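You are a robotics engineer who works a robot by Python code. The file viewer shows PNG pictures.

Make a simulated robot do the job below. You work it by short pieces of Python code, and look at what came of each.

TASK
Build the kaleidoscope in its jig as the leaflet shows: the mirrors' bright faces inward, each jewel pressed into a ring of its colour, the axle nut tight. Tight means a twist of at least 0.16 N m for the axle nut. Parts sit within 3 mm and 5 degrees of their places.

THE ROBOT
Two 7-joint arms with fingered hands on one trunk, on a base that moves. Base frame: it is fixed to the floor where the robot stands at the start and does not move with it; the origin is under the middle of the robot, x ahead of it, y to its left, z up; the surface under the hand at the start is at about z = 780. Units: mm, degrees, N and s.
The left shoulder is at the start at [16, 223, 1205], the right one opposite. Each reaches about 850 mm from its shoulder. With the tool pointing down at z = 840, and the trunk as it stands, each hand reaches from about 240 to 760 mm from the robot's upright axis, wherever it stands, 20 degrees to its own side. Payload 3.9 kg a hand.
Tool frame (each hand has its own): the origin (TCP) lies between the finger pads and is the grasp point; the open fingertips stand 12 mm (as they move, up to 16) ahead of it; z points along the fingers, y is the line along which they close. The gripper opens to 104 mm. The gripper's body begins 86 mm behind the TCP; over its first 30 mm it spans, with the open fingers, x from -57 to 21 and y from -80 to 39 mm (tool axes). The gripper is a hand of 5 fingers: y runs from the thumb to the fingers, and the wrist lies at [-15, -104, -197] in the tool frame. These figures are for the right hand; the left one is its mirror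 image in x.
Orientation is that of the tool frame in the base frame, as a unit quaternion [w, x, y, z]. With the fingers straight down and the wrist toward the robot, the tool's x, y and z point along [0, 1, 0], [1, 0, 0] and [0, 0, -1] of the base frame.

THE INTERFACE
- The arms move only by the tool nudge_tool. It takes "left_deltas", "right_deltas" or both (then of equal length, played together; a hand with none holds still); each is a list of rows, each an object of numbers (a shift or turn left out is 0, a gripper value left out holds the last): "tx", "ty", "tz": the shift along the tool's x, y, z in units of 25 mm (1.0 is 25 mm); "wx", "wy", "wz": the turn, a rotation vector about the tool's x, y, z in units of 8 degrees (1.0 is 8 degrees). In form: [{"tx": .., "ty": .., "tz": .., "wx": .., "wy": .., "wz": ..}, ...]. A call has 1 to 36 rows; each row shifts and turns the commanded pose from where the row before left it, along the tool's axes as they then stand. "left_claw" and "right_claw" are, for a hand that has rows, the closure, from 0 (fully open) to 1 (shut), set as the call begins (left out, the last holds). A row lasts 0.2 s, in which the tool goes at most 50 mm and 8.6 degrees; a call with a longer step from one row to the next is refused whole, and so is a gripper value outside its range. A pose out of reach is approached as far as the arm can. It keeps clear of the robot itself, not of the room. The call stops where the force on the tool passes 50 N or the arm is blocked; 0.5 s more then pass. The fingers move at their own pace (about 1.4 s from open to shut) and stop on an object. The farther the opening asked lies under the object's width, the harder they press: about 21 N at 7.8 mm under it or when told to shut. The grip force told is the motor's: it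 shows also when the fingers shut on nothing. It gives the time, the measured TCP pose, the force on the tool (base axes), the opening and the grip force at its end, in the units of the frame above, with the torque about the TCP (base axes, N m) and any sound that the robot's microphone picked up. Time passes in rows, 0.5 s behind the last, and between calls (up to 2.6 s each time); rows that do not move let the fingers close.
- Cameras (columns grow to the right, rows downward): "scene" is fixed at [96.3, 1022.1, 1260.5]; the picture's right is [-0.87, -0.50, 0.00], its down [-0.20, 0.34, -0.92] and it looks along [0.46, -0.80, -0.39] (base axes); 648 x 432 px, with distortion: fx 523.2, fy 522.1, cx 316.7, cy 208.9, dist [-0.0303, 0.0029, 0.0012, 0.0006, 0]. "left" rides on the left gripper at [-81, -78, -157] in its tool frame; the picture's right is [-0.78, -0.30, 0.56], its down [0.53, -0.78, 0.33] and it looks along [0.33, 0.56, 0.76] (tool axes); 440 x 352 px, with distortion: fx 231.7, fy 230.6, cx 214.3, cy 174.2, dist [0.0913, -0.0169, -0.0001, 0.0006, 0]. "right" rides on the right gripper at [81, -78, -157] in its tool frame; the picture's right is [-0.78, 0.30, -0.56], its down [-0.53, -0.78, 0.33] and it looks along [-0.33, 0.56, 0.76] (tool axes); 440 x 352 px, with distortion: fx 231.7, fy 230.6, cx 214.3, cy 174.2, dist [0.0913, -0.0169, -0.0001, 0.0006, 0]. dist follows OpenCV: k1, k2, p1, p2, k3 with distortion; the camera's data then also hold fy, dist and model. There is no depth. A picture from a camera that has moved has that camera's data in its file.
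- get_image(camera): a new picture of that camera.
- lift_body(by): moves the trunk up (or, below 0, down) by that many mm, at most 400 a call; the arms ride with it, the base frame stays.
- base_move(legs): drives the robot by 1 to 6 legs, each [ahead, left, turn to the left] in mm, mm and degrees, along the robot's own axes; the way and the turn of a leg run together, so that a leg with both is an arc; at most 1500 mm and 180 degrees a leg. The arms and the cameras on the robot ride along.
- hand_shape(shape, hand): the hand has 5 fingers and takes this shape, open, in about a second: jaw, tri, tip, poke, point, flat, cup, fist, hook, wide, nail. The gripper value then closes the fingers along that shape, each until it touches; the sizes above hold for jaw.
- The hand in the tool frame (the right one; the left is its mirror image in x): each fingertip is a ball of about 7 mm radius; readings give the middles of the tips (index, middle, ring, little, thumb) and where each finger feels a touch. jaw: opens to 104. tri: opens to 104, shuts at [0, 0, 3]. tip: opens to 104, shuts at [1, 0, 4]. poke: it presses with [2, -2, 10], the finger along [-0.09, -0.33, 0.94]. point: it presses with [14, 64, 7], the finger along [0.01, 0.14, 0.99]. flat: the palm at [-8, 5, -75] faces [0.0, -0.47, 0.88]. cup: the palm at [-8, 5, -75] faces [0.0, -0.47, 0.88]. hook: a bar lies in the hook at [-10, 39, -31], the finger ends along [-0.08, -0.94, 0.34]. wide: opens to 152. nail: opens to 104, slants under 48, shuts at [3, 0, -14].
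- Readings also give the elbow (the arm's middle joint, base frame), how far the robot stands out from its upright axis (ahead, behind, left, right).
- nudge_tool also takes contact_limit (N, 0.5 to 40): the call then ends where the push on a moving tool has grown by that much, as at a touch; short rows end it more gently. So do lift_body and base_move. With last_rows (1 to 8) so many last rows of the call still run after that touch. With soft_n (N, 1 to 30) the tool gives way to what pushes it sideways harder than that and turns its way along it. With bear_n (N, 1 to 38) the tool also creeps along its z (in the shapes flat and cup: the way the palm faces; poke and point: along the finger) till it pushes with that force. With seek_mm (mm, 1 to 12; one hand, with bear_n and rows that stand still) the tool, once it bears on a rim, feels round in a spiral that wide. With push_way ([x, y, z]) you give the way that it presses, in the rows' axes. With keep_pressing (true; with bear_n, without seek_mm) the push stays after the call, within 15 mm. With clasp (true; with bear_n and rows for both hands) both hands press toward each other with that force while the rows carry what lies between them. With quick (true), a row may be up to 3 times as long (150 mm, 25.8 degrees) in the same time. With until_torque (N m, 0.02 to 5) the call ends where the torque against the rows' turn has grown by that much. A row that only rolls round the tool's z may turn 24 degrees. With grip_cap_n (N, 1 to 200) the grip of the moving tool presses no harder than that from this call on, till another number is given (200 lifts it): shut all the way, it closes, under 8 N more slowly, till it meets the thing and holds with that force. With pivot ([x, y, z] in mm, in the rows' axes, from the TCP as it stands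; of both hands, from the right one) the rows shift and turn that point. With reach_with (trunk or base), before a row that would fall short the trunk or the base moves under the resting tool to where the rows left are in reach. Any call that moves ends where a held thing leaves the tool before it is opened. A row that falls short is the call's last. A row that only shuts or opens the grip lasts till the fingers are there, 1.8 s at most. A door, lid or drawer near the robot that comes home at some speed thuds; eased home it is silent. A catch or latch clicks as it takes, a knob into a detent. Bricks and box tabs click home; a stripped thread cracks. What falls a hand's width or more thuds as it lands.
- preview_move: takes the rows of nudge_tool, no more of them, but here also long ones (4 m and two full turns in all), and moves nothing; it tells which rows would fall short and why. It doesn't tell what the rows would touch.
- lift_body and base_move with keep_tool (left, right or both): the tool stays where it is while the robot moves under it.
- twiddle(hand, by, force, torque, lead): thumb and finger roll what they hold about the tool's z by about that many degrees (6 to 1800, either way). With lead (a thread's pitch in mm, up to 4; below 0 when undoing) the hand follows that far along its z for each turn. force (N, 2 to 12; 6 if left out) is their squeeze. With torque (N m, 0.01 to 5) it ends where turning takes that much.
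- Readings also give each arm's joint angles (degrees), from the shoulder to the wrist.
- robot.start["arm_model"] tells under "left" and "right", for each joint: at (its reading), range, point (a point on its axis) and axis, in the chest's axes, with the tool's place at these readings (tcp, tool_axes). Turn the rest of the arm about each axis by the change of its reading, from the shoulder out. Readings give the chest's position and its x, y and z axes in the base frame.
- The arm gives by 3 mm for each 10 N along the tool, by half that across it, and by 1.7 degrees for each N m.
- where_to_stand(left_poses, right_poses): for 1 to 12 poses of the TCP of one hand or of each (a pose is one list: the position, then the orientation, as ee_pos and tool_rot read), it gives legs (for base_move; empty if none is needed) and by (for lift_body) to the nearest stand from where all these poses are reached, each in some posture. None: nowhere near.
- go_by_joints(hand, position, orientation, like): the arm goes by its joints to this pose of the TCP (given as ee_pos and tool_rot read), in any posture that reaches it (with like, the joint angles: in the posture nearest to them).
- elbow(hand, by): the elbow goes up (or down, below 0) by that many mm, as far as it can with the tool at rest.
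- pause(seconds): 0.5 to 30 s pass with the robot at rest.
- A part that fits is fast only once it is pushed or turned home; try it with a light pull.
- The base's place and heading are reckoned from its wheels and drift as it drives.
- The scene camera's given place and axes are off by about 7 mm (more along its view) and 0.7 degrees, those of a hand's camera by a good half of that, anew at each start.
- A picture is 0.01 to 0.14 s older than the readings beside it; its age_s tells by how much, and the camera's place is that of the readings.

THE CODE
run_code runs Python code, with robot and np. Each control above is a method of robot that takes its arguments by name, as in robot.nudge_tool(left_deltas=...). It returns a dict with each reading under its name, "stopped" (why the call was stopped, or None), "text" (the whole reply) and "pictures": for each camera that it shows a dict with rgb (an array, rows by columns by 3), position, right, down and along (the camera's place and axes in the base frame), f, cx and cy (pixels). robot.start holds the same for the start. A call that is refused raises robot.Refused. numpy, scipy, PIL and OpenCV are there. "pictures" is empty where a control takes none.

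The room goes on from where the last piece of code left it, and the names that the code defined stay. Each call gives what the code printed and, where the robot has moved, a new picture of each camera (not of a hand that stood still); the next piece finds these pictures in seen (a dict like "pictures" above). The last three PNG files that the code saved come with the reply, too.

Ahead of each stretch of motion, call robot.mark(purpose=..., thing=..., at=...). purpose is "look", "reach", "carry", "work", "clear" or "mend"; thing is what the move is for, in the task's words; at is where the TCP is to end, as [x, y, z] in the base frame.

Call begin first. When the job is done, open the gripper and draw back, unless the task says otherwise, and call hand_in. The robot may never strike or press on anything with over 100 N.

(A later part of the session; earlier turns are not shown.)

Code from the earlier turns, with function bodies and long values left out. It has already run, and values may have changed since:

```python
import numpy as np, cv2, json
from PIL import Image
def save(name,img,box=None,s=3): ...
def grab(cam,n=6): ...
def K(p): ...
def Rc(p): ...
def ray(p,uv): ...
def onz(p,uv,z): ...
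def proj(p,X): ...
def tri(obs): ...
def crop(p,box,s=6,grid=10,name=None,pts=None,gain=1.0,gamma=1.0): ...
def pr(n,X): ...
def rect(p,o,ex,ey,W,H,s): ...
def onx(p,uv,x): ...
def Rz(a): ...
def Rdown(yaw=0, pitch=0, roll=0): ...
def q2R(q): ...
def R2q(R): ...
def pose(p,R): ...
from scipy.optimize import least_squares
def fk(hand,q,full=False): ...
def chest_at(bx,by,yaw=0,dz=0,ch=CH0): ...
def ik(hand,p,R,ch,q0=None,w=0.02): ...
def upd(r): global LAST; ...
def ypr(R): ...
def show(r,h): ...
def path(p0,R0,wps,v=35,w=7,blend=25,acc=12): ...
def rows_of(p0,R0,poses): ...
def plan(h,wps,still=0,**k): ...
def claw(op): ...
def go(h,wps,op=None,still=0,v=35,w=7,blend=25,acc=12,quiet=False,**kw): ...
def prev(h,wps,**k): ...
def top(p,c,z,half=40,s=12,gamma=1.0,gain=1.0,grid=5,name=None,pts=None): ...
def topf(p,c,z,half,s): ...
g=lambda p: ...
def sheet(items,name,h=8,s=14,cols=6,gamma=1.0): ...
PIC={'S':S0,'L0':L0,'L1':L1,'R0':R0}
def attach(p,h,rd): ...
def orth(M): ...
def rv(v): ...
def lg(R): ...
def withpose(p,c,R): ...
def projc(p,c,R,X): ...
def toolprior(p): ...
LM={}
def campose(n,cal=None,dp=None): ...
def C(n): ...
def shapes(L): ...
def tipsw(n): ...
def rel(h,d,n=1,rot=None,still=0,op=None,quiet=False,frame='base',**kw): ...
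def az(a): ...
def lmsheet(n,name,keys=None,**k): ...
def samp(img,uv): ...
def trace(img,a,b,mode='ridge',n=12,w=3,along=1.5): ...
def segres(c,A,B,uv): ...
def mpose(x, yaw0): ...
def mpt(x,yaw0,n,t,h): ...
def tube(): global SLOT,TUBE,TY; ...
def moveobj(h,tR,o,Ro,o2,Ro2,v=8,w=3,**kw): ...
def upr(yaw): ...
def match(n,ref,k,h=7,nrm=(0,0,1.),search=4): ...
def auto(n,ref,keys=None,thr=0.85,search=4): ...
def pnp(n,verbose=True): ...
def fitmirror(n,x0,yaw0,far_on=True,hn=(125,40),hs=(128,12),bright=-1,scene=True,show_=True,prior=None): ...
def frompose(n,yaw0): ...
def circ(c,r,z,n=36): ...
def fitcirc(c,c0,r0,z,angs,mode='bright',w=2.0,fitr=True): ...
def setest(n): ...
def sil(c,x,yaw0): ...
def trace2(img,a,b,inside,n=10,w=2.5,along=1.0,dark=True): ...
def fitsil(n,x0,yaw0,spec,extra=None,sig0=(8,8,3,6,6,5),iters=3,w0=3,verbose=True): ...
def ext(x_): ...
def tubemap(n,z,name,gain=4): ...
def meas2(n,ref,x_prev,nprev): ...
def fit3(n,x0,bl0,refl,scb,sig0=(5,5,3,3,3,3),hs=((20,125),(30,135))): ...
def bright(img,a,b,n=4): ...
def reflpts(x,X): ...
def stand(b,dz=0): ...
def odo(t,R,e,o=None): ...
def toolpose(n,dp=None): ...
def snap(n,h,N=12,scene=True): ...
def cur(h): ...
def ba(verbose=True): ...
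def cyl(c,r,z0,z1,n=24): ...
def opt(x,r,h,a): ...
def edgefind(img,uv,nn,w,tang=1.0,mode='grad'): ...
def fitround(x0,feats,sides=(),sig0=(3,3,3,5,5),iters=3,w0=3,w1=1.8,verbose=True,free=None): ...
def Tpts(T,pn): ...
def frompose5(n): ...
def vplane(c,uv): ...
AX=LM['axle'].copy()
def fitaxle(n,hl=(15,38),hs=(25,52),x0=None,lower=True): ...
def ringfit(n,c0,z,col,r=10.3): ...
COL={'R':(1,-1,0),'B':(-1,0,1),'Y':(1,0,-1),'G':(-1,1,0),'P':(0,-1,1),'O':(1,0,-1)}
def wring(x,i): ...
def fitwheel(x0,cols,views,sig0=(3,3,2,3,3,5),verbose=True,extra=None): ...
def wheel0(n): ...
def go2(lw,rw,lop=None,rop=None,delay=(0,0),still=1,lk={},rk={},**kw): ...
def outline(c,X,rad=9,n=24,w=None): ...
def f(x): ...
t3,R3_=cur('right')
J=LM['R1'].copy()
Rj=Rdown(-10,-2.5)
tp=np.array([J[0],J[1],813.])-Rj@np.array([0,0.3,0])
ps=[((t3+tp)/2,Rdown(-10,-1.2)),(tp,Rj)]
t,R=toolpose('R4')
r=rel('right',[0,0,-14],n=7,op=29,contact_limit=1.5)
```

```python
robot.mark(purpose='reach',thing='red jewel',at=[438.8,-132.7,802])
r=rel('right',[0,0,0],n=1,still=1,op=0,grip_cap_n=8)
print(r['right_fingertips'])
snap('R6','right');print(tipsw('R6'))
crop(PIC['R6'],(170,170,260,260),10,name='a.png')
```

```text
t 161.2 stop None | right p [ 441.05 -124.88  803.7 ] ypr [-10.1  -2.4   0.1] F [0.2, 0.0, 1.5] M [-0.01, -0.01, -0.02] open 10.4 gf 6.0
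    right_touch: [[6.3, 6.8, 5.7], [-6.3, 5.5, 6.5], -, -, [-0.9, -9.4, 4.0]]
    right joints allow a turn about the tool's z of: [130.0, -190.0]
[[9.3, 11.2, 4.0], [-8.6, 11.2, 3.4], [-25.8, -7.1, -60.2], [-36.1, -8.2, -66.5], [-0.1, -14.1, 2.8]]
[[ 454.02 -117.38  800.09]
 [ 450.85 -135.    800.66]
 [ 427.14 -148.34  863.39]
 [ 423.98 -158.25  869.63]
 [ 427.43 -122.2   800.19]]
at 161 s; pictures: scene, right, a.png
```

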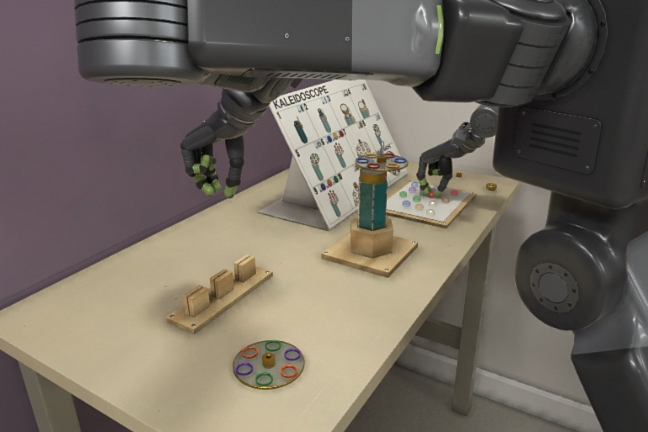

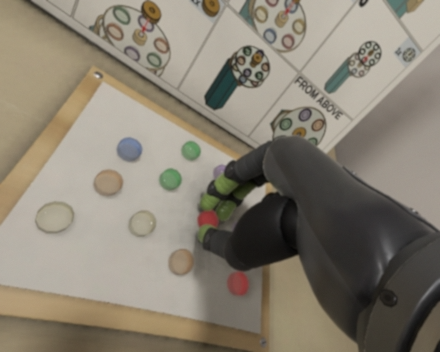

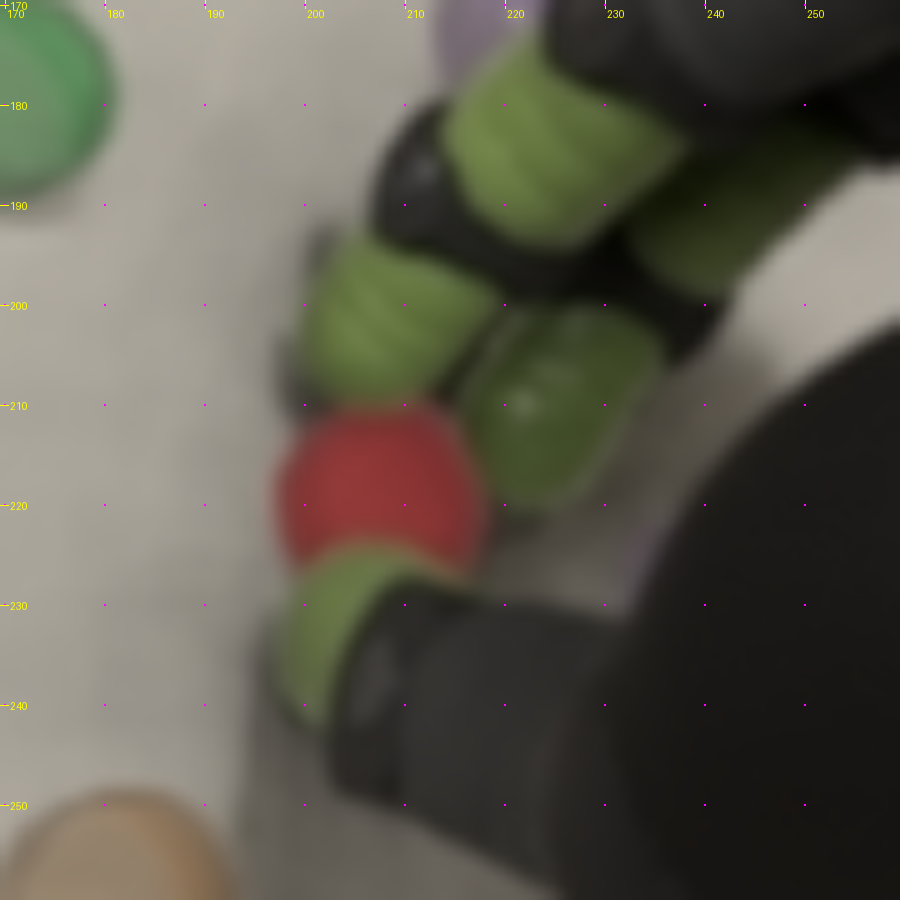

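```python
robot.mark(purpose='carry',thing='red jewel',at=[438.8,-132.7,825])
r=rel('right',[0,0,21],n=3)
print(r['right_fingertips'])
snap('R7','right');print(tipsw('R7'))
crop(PIC['R7'],(170,170,260,260),10,name='a.png')
```

```text
t 162.3 stop None | right p [ 439.86 -126.09  823.7 ] ypr [-10.1  -2.4   0.1] F [0.2, -0.7, -0.3] M [0.01, 0.0, 0.03] open 8.9 gf 6.7
    right_touch: [[5.3, 5.3, 7.0], [-4.7, 6.7, 10.9], -, -, [0.2, -7.7, 5.2]]
    right joints allow a turn about the tool's z of: [120.0, -190.0]
[[7.8, 8.9, 4.8], [-9.3, 9.9, 3.7], [-25.5, -4.7, -65.0], [-36.4, -6.6, -70.2], [-0.1, -12.2, 1.6]]
[[ 449.8  -119.68  818.99]
 [ 447.74 -136.68  820.11]
 [ 427.69 -149.65  888.12]
 [ 423.69 -160.02  893.22]
 [ 427.53 -123.74  821.29]]
at 162 s; pictures: scene, right, a.png
```

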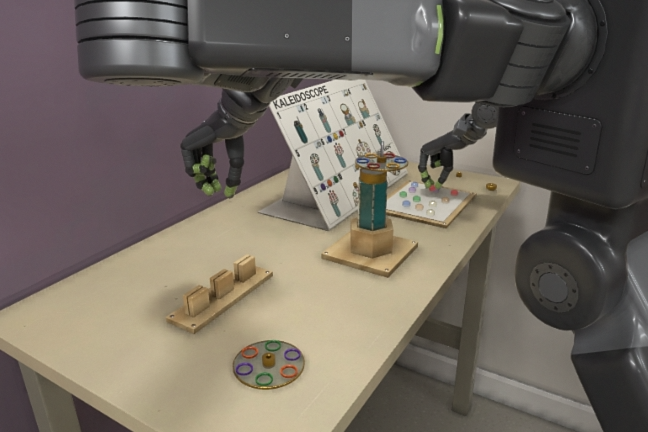

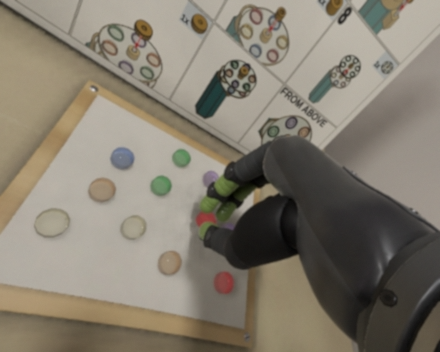

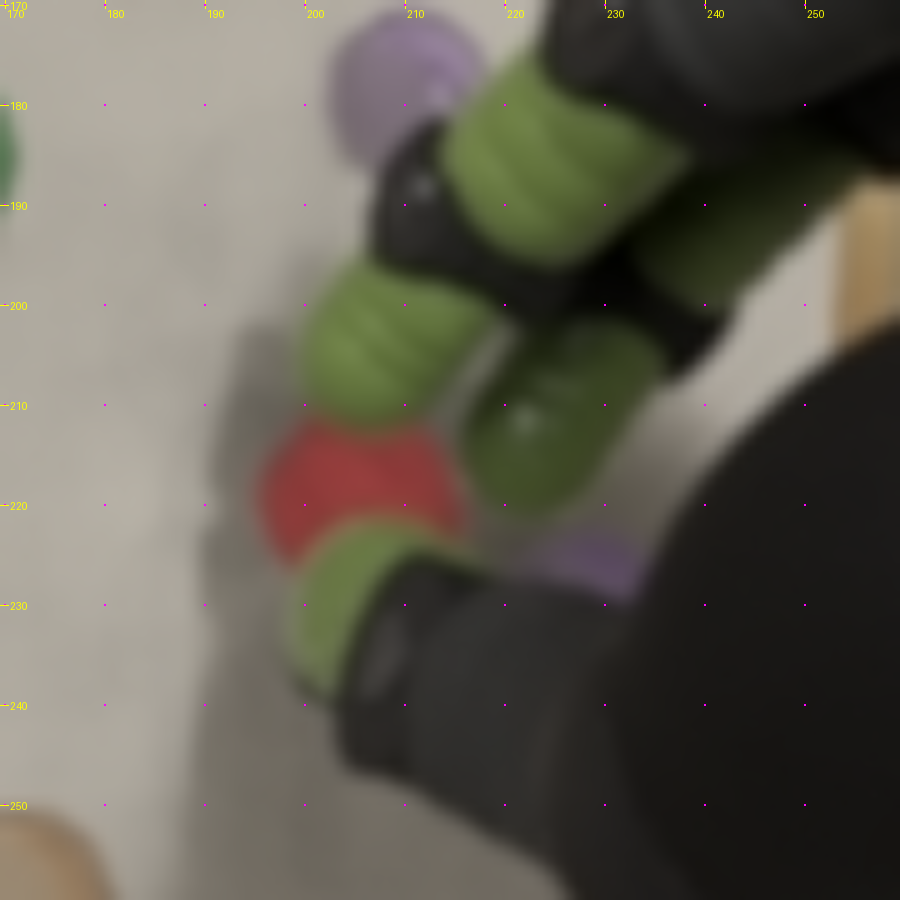

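```python
p=grab('right',12);s=grab('scene',12)
a=crop(PIC['R7'],(185,190,235,245),10);b=crop(p,(185,190,235,245),10);c=crop(PIC['R6'],(185,190,235,245),10)
W=Image.new('RGB',(1500,550));W.paste(c,(0,0));W.paste(a,(500,0));W.paste(b,(1000,0));W.save('a.png')
crop(s,(410,160,460,205),18,name='b.png')
r=robot.get_image('right');print(r['text'][:1200])
```

```text
Traceback (most recent call last):
  File "code89", line 5, in <module>
    r=robot.get_image('right');print(r['text'][:1200])
TypeError: Robot.__getattr__.<locals>.call() takes 0 positional arguments but 1 was given
at 162 s; pictures: a.png, b.png
```

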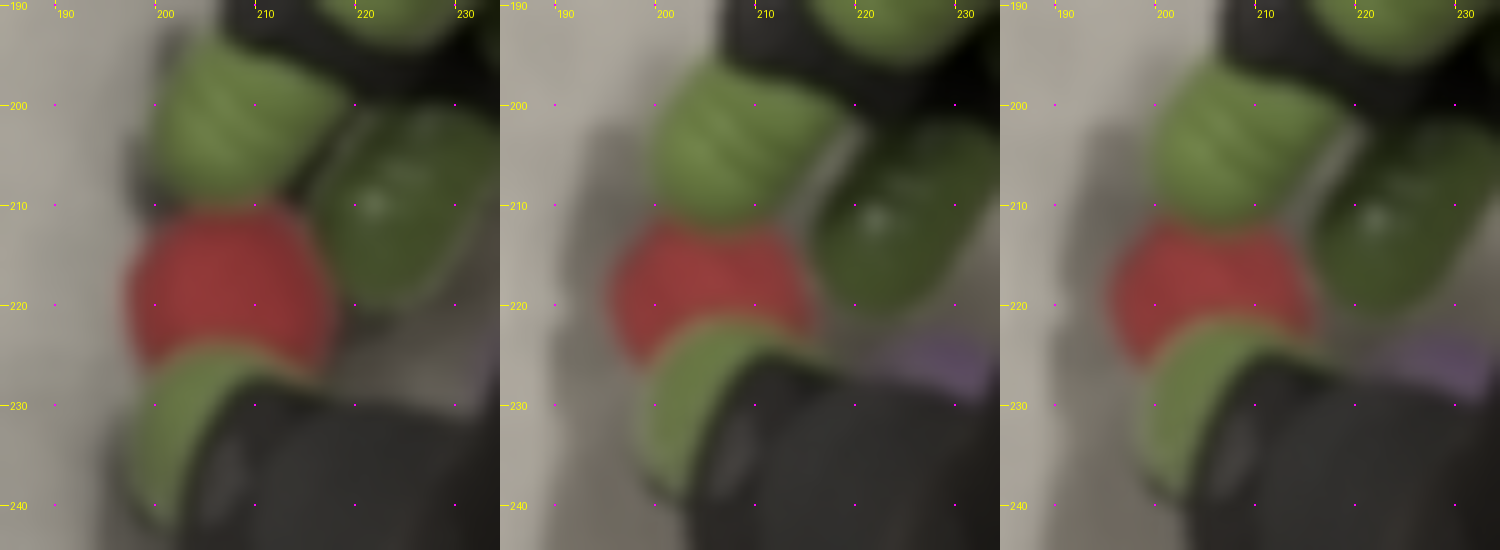

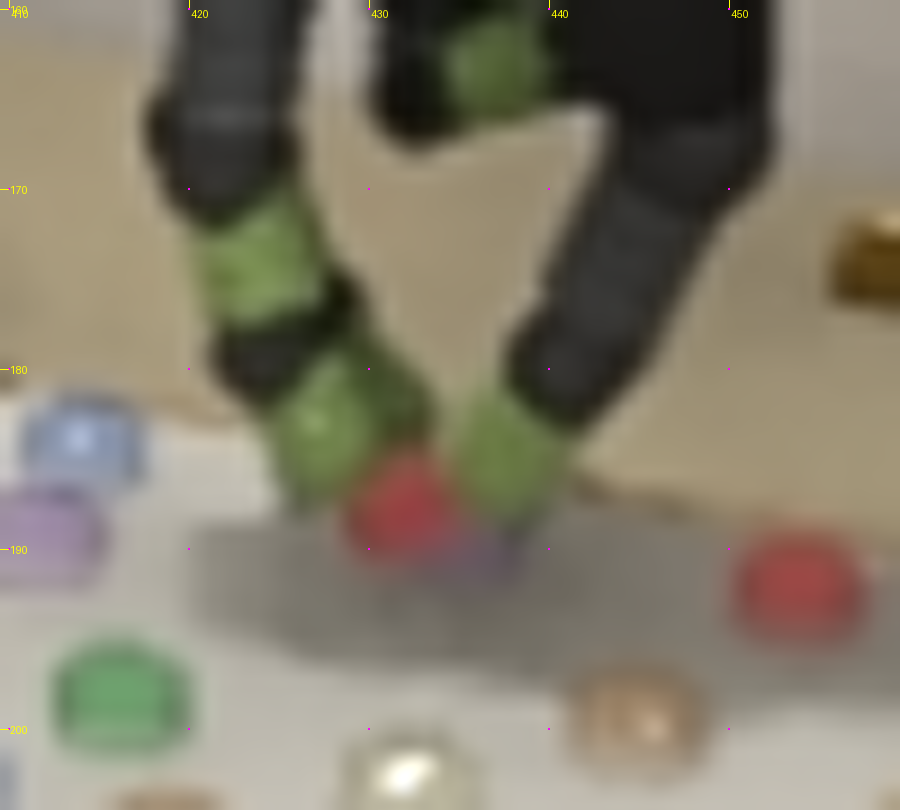

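```python
r=upd(robot.pause(seconds=1.5));show(r,'right');print(r['right_fingertips'])
snap('R8','right')
a=crop(PIC['R7'],(185,190,235,245),10);b=crop(PIC['R8'],(185,190,235,245),10)
W=Image.new('RGB',(1000,550));W.paste(a,(0,0));W.paste(b,(500,0));W.save('a.png')
print(np.abs(PIC['R8']['f32']-PIC['R7']['f32'])[205:235,190:225].max())
```

```text
t 163.8 stop None | right p [ 440.06 -125.88  823.7 ] ypr [-10.1  -2.4   0.1] F [0.0, 0.0, 0.3] M [0.01, -0.01, 0.0] open 8.9 gf 5.6
    right_touch: [[4.6, 5.2, 6.8], [-5.4, 6.6, 11.3], -, -, [0.2, -6.8, 4.9]]
[[7.8, 8.9, 4.8], [-9.3, 9.9, 3.7], [-25.5, -4.7, -65.0], [-36.4, -6.6, -70.2], [-0.1, -12.2, 1.6]]
5.833336
at 164 s; pictures: scene, a.png
```

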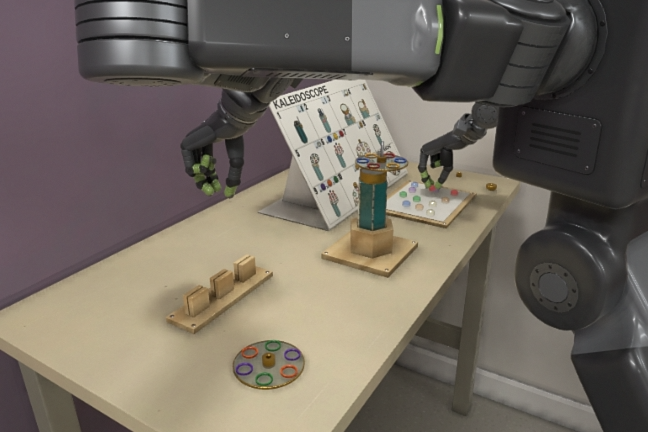

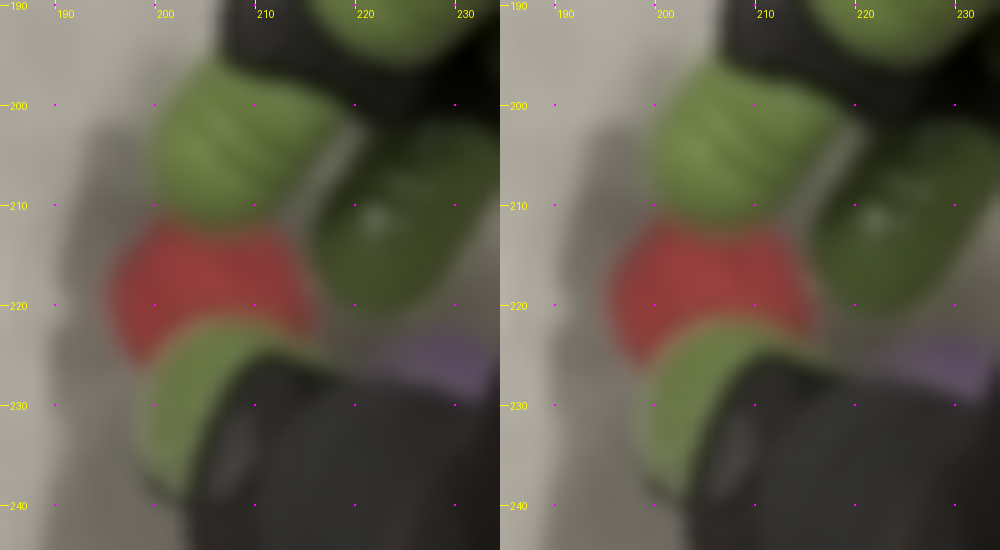

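```python
print(COL)
auto('R7','R4');pnp('R7');auto('R6','R5');pnp('R6')
print(toolpose('R6')[0],toolpose('R7')[0])
crop(PIC['R4'],(30,130,210,290),6,name='a.png')
```

```text
{'R': (1, -1, 0), 'B': (-1, 0, 1), 'Y': (1, 0, -1), 'G': (-1, 1, 0), 'P': (0, -1, 1), 'O': (1, 0, -1)}
R7 {'t5': 0.98, 'G1': 0.91, 'G2': 0.97, 'O2': 0.87, 'Y2': 0.98, 'O1': 0.95}
R7 dp [ 0.84  1.14  0.42  0.06 -0.05 -0.02] rms 0.66 {'t5': [-0.3, -0.9], 'Y2': [1.3, -0.1], 'O1': [-1.4, 0.5]}
R6 {'t5': 0.99, 'G1': 0.93, 'G2': 0.93, 'O2': 0.97, 'Y2': 0.98, 'O1': 0.92}
R6 dp [ 0.38  0.47  0.31  0.05 -0.06  0.  ] rms 0.86 {'t5': [-0.3, -0.9], 'G2': [0.6, -0.1], 'Y2': [1.3, 0.2], 'O1': [-2.4, 0.4]}
[ 441.57 -124.08  803.9 ] [ 440.32 -124.62  823.83]
at 164 s; pictures: a.png
```

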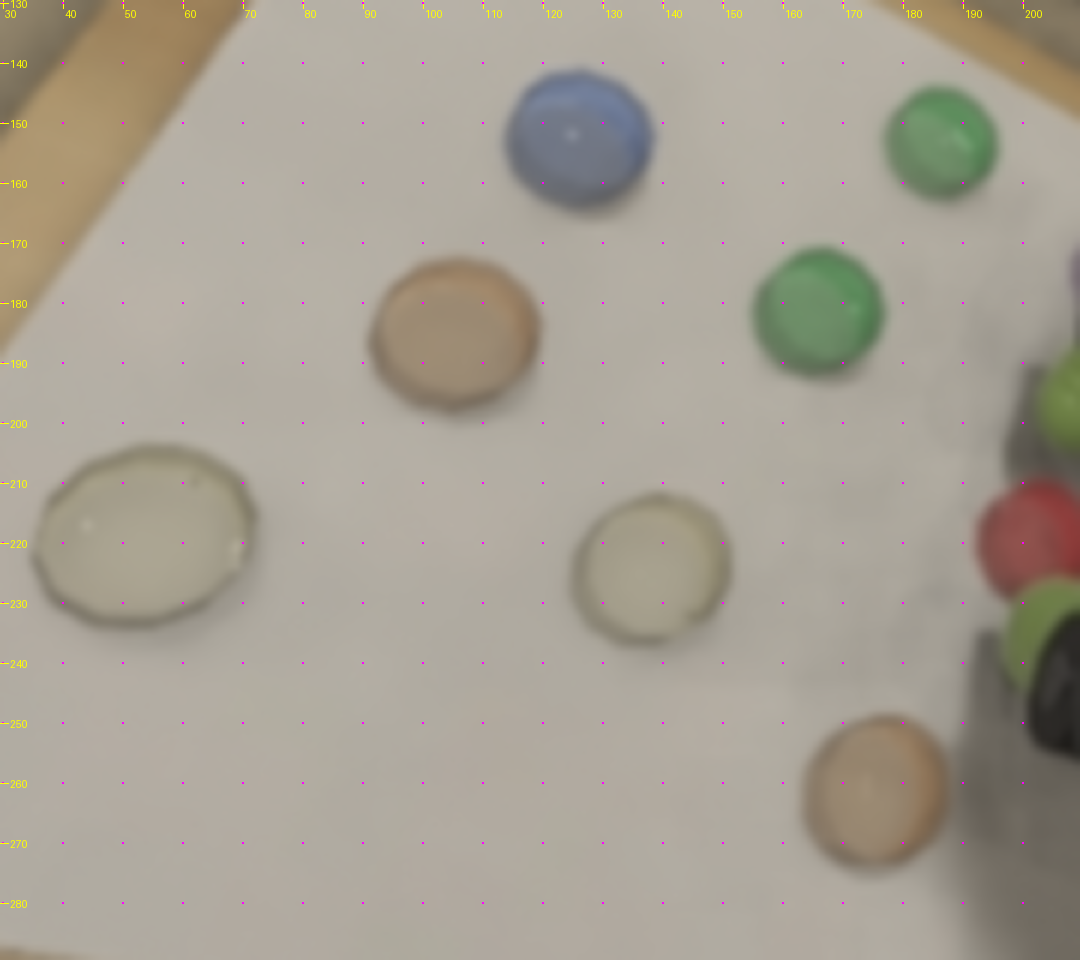

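```python
def jverts(x):
    an=np.arange(0,360,7.5);return np.r_[opt(x,8.85,0,an),opt(x,8.85,7,an),opt(x,5.5,9.4,an)]
def jfit(x0,views,sig0=(2,2,2,6,6),extra=None,iters=3,w=2.0,verbose=True):
    x0=np.array(x0,float);x=x0.copy()
    for it in range(iters):
        T=[]
        for pn,an,mode,sg in views:
            c=C(pn);uv=proj(c,jverts(x));D=np.array([[np.cos(a),np.sin(a)] for a in np.radians(list(an))])
            pts=np.array([edgefind(c['f32'],uv[np.argmax(uv@d)],d,w+(1 if it==0 else 0),tang=.6,mode=mode) for d in D]);T.append((c,D,pts,sg))
        f=lambda x:np.concatenate([((proj(c,jverts(x))@D.T).max(0)-(pts*D).sum(1))/sg for c,D,pts,sg in T]+[(x-x0)/np.array(sig0)]+([extra(x)] if extra else []))
        s=least_squares(f,x,loss='soft_l1');x=s.x
    if verbose:
        print('jewel',np.round(x,2),'sd',np.round(np.sqrt(np.diag(np.linalg.inv(s.jac.T@s.jac))),2));i=0
        for c,D,pts,sg in T: print('   res',np.round(s.fun[i:i+len(D)]*sg,1));i+=len(D)
    return x,T
def intool(n,x):
    t,R=toolpose(n);return R.T@(x[:3]-t),R.T@rv([x[3],x[4],0])[:,2]
RM=(-1,1,0)
x5,T=jfit([443.4,-124.2,791.3,0,0],[('R5',range(0,360,20),RM,.3),('SR5',range(0,181,30),RM,.3)],sig0=(3,3,.5,.1,.1));print(intool('R5',x5))
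x6,T=jfit(x5,[('R6',[150,165,180,195,210,225,345,0,15,30],RM,.3),('SR6',range(30,151,30),RM,.3)],sig0=(3,3,.5,.1,.1));print(intool('R6',x6))
x7,T=jfit(x6+[-1.2,-.5,17,0,0],[('R7',[150,165,180,195,210,225,345,0,15],RM,.3),('SR7',range(60,181,20),RM,.3)],sig0=(1.,1.,3,10,10));print(intool('R7',x7))
from scipy.spatial import ConvexHull
def hullpts(c,x):
    uv=proj(c,jverts(x));return uv[ConvexHull(uv).vertices]
W=Image.new('RGB',(1500,550))
W.paste(crop(PIC['R5'],(185,190,235,245),10,pts=hullpts(C('R5'),x5)),(0,0));W.paste(crop(PIC['R7'],(185,190,235,245),10,pts=hullpts(C('R7'),x7)),(500,0));W.paste(crop(PIC['SR7'],(420,175,445,200),20,pts=hullpts(C('SR7'),x7)),(1000,0));W.save('a.png')
```

```text
jewel [ 443.5  -124.11  791.24    0.01    0.01] sd [0.29 0.35 0.47 0.1  0.1 ]
   res [1.  0.7 0.6 0.5 0.6 0.5 0.4 0.2 0.2 0.3 0.4 0.6 0.6 0.5 0.6 0.6 0.7 0.7]
   res [0.3 0.4 0.5 0.3 0.7 0.9 0.6]
(array([ 0.52,  0.96, 11.71]), array([ 0.  ,  0.04, -1.  ]))
jewel [ 442.2  -124.72  790.99    0.01    0.01] sd [0.4  0.33 0.48 0.1  0.1 ]
   res [0.1 0.2 0.2 0.1 0.4 0.5 0.8 0.6 0.7 0.7]
   res [ 0.9  0.2 -0.4  0.1  0.8]
(array([-0.55,  0.16, 12.93]), array([ 0.  ,  0.04, -1.  ]))
jewel [ 438.66 -124.52  809.47    1.93   28.88] sd [0.66 0.39 0.68 2.09 5.44]
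   res [-0.1  0.2  0.1  0.1 -0.1  0.  -0.1  0.1  1. ]
   res [ 0.6 -0.4 -0.1  0.2  0.2  0.1  1.1]
(array([-0.22, -2.26, 14.27]), array([ 0.06,  0.52, -0.85]))
at 164 s; pictures: a.png
```

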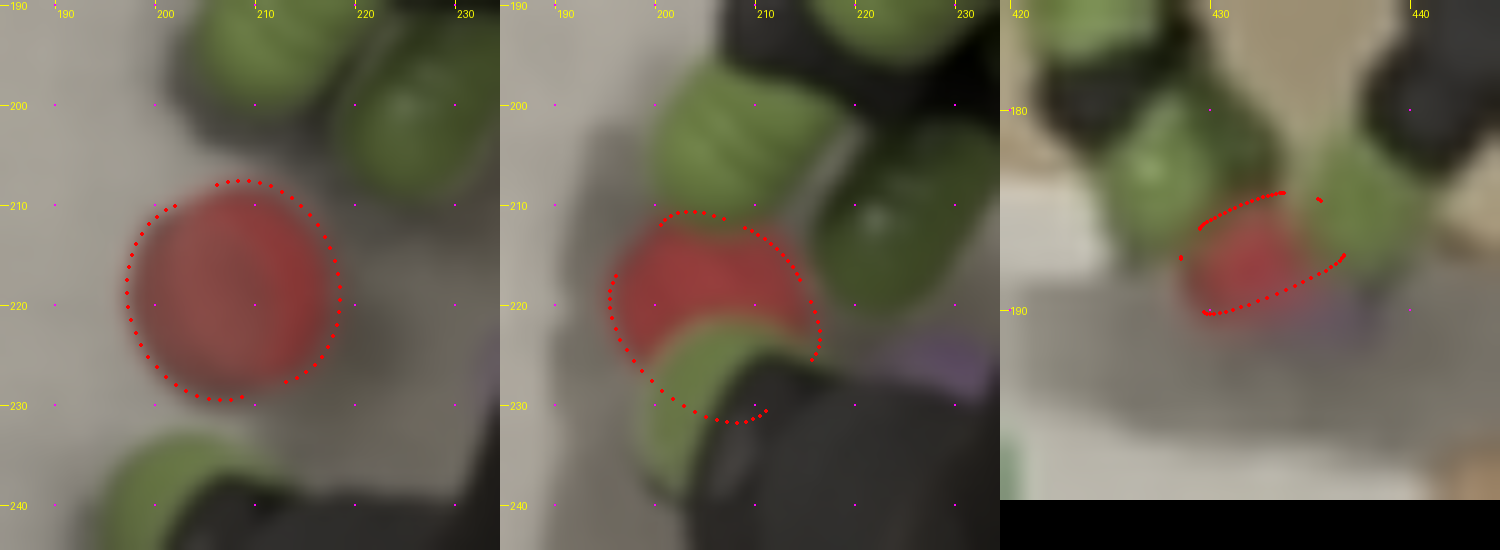

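```python
def jfit(x0,views,sig0=(2,2,2,6,6),extra=None,iters=3,w=2.0,verbose=True,bias=.5):
    x0=np.array(x0,float);x=x0.copy()
    for it in range(iters):
        T=[]
        for pn,an,mode,sg in views:
            c=C(pn);uv=proj(c,jverts(x));D=np.array([[np.cos(a),np.sin(a)] for a in np.radians(list(an))])
            pts=np.array([edgefind(c['f32'],uv[np.argmax(uv@d)],d,w+(1 if it==0 else 0),tang=.6,mode=mode) for d in D]);T.append((c,D,pts,sg))
        f=lambda x:np.concatenate([((proj(c,jverts(x))@D.T).max(0)-(pts*D).sum(1)-bias)/sg for c,D,pts,sg in T]+[(x-x0)/np.array(sig0)]+([extra(x)] if extra else []))
        s=least_squares(f,x,loss='soft_l1');x=s.x
    if verbose:
        print('jewel',np.round(x,2),'sd',np.round(np.sqrt(np.diag(np.linalg.inv(s.jac.T@s.jac))),2));i=0
        for c,D,pts,sg in T: print('   res',np.round(s.fun[i:i+len(D)]*sg,1));i+=len(D)
    return x,T
for s_ in (10,3):
    x7,T=jfit(x6+[-1.2,-.5,17,0,0],[('R7',[150,165,180,195,210,225,345,0],RM,.3),('SR7',range(60,161,20),RM,.3)],sig0=(1.,1.,3,s_,s_));print(intool('R7',x7))
def redmap(p,box,s):
    q=dict(p);v=p['f32']@np.array([1,-1,0.]);q['f32']=np.repeat(np.clip(v*2.5+40,0,255)[...,None],3,2).astype(np.float32);return q
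W=Image.new('RGB',(1500,1050))
for i,(n,x) in enumerate([('R5',x5),('R6',x6),('R7',x7)]):
    W.paste(crop(redmap(PIC[n],0,0),(185,195,235,245),10,pts=hullpts(C(n),x)),(500*i,0))
    W.paste(crop(redmap(PIC['S'+n],0,0),(420,180,445,205),20,pts=hullpts(C('S'+n),x)),(500*i,500))
W.save('a.png')
```

```text
jewel [ 441.05 -125.46  807.43   -3.01    9.17] sd [0.44 0.33 0.63 3.96 4.57]
   res [ 0.3  0.1 -0.2 -0.1 -0.  -0.1  0.2 -0.3]
   res [-0.1 -0.2 -0.3  0.   0.3  0.3]
(array([-0.74,  0.16, 16.42]), array([ 0.08,  0.19, -0.98]))
jewel [ 441.43 -125.47  807.34   -1.31    2.89] sd [0.43 0.36 0.61 2.69 3.57]
   res [ 0.4  0.2 -0.3 -0.2  0.   0.1  0.2 -0.2]
   res [ 0.2 -0.1 -0.4 -0.2  0.2  0.4]
(array([-0.68,  0.53, 16.52]), array([ 0.03,  0.09, -1.  ]))
at 164 s; pictures: a.png
```

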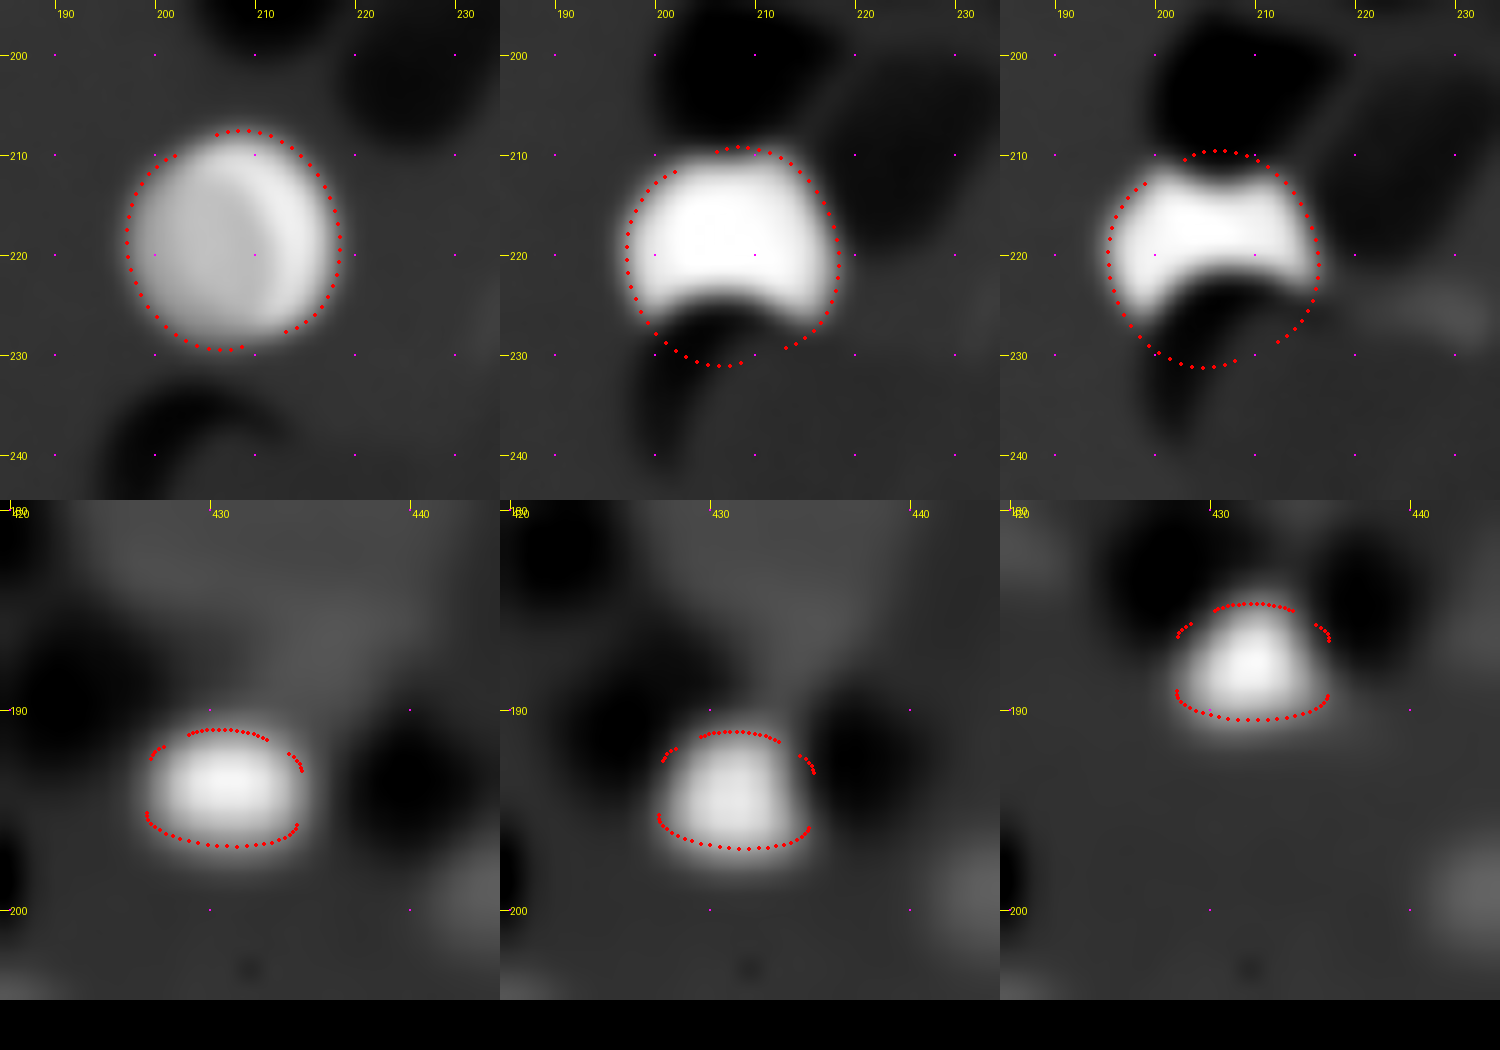

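```python
Rg=Rdown(-10,-6,2);print(Rg.T@[0,0,1],Rdown(-10,-6,-2).T@[0,0,1])
if (Rg.T@[0,0,1])[0]<0: Rg=Rdown(-10,-6,-2)
JO=np.array([-0.7,0.3,16.4])
ring=np.r_[AX[:2]+35*az(88)[:2],960.]
tgt=ring+[0,0,7]-Rg@JO;print(tgt)
wps=[(np.array([442,-105,885.]),Rdown(-10,-3)),(np.array([455,115,1032.]),Rg),(tgt+[0,0,45],Rg),(tgt,Rg)]
prev('right',wps,v=30,blend=40,acc=10)
print(len(plan('right',wps,v=30,blend=40,acc=10)))
p0,R0=cur('right');print(np.round([q for q,_ in path(p0,R0,wps,v=30,blend=40,acc=10)]))
```

```text
[ 0.03  0.1  -0.99] [-0.03  0.1  -0.99]
[456.52 191.03 983.29]
every row is in reach
right fingertips at the last pose, as now bent (base frame): [[468.0, 191.0, 981.0], [466.0, 174.0, 981.0], [441.0, 159.0, 1047.0], [438.0, 148.0, 1052.0], [446.0, 186.0, 981.0]]
18
[[ 440. -123.  833.]
 [ 441. -117.  850.]
 [ 442. -104.  874.]
 [ 443.  -87.  895.]
 [ 444.  -65.  912.]
 [ 446.  -42.  927.]
 [ 447.  -18.  943.]
 [ 448.    5.  958.]
 [ 450.   28.  974.]
 [ 451.   52.  990.]
 [ 453.   75. 1005.]
 [ 454.   99. 1019.]
 [ 455.  125. 1027.]
 [ 456.  152. 1030.]
 [ 456.  173. 1023.]
 [ 456.  189. 1010.]
 [ 457.  191.  993.]
 [ 457.  191.  983.]]
at 164 s; pictures: scene
```

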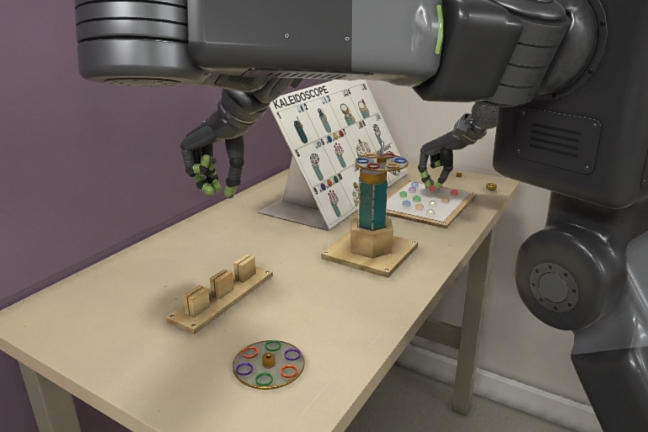

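```python
robot.mark(purpose='carry',thing='red jewel',at=[round(float(v),1) for v in tgt])
wps=[(np.array([442,-105,885.]),Rdown(-10,-3)),(np.array([455,115,1036.]),Rg),(tgt+[0,0,50],Rg),(tgt,Rg)]
r=go('right',wps,v=30,blend=35,acc=10,still=1)
print(r['right_fingertips'])
snap('R9','right')
crop(PIC['R9'],(0,0,440,352),3,grid=20,name='a.png');crop(PIC['SR9'],(345,120,420,195),12,name='b.png')
```

```text
t 167.2 stop stopped in row 15 (right hand): the held thing left the tool; the commanded pose is now the measured one | right p [ 455.85  138.06 1033.  ] ypr [-9.9 -6.   2. ] F [0.7, -0.4, 0.2] M [0.01, 0.0, 0.02] open 0.2 gf 1.9
    right joints allow a turn about the tool's z of: [90.0, -240.0]
    stopped in row 15 (right hand): the held thing left the tool; the commanded pose is now the measured one
[[8.4, 4.0, 4.0], [-9.1, 4.2, 3.8], [-24.8, -6.6, -56.2], [-36.1, -8.4, -62.2], [0.0, -8.3, 3.1]]
at 167 s; pictures: scene, right, a.png, b.png
```

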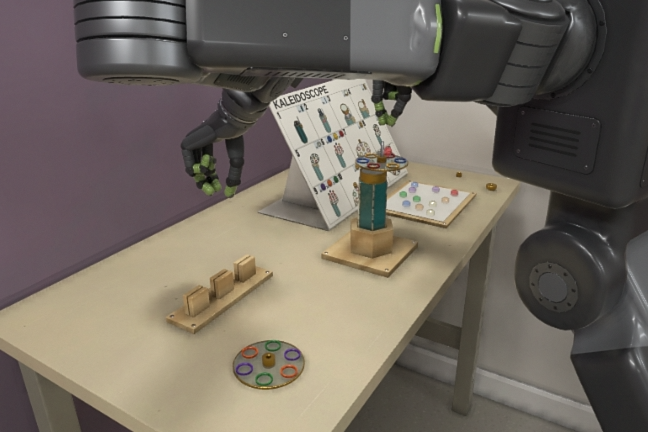

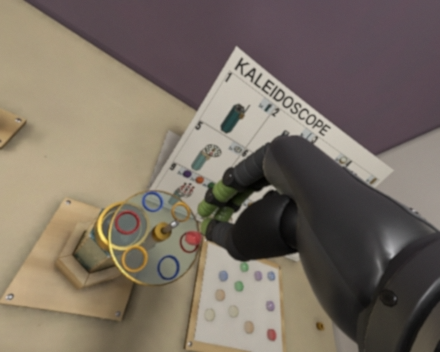

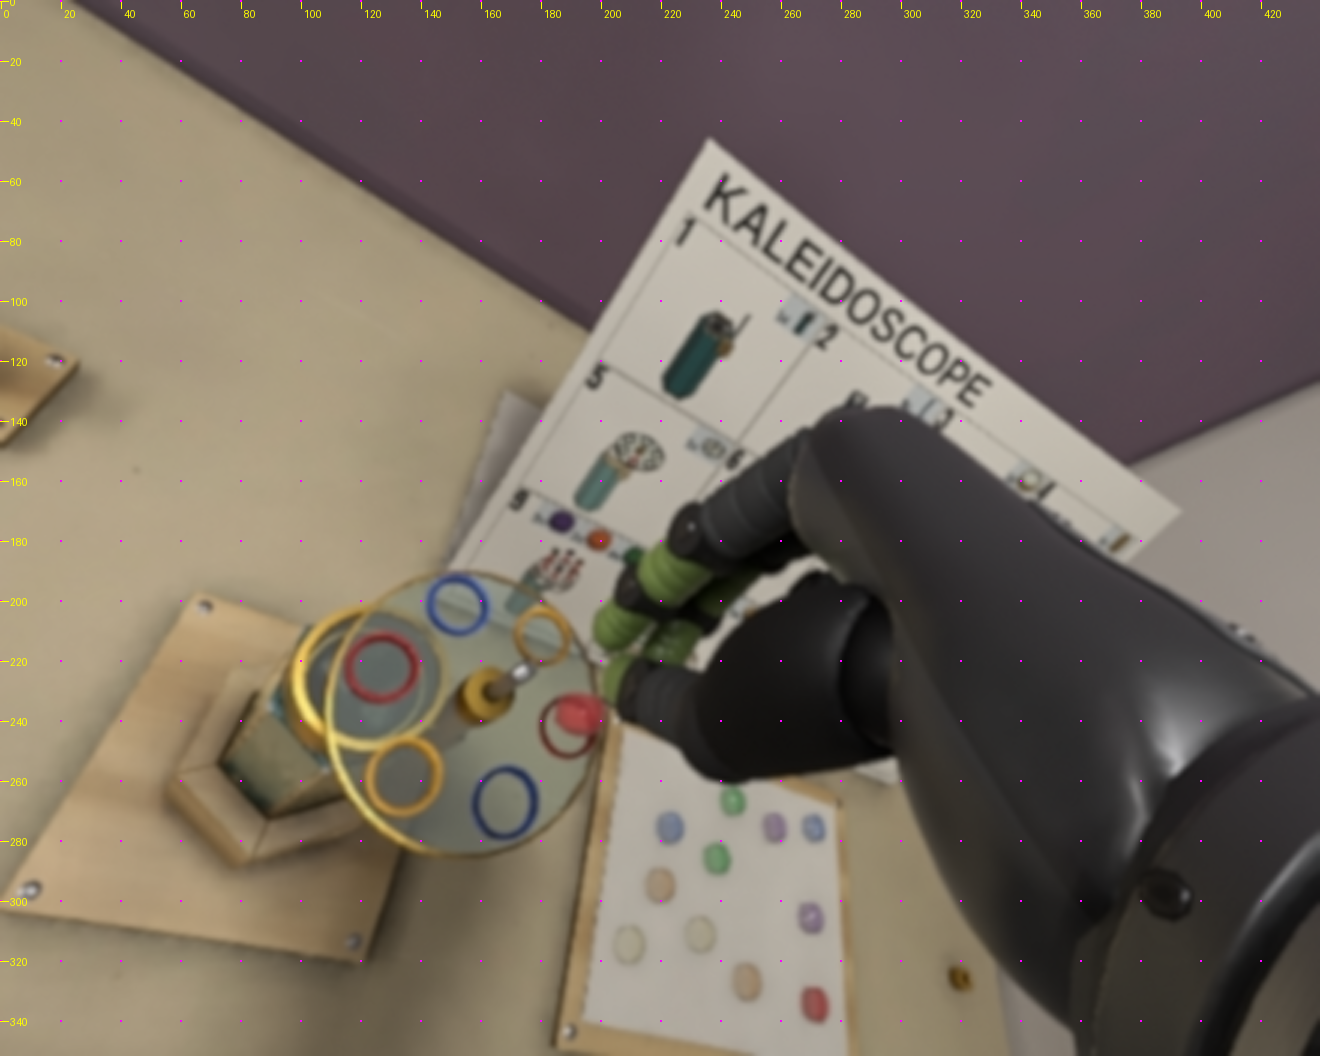

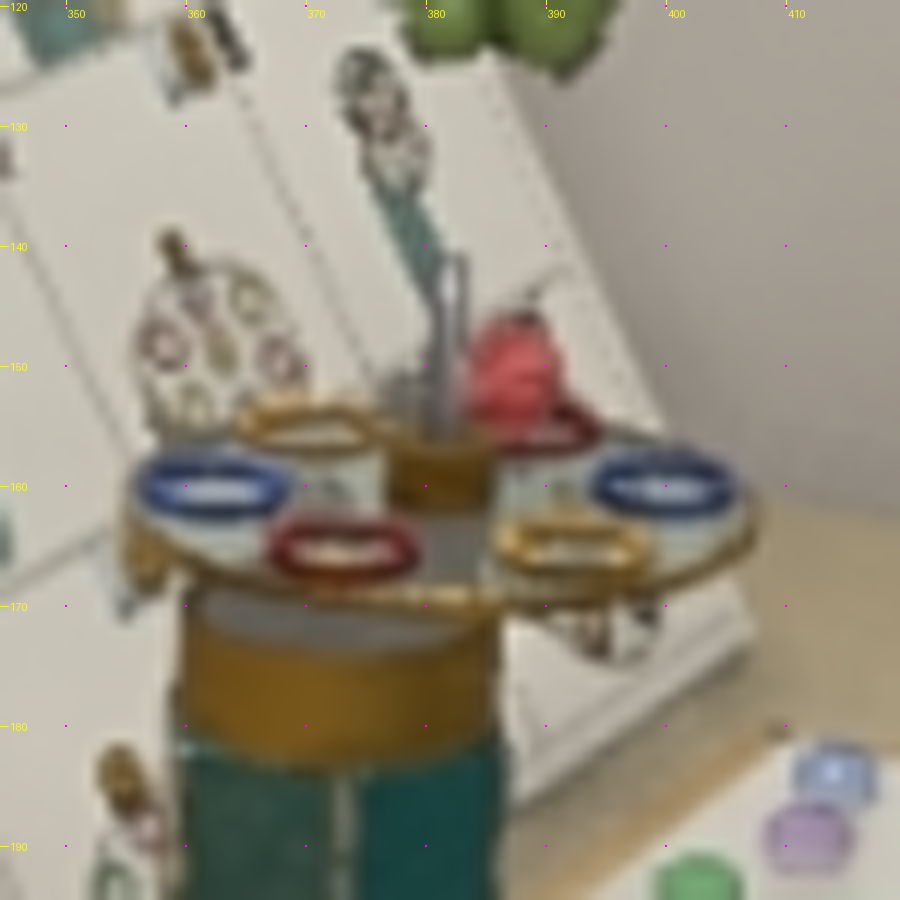

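```python
snap('R10','right',N=20)
a=crop(PIC['R9'],(170,218,215,263),16,grid=5);b=crop(PIC['R10'],(170,218,215,263),16,grid=5)
W=Image.new('RGB',(1440,720));W.paste(a,(0,0));W.paste(b,(720,0));W.save('a.png')
crop(PIC['SR10'],(372,137,402,167),24,grid=5,name='b.png')
pl=grab('left',12);crop(pl,(0,0,440,352),3,grid=20,name='c.png')
```

```text
at 167 s; pictures: a.png, b.png, c.png
```

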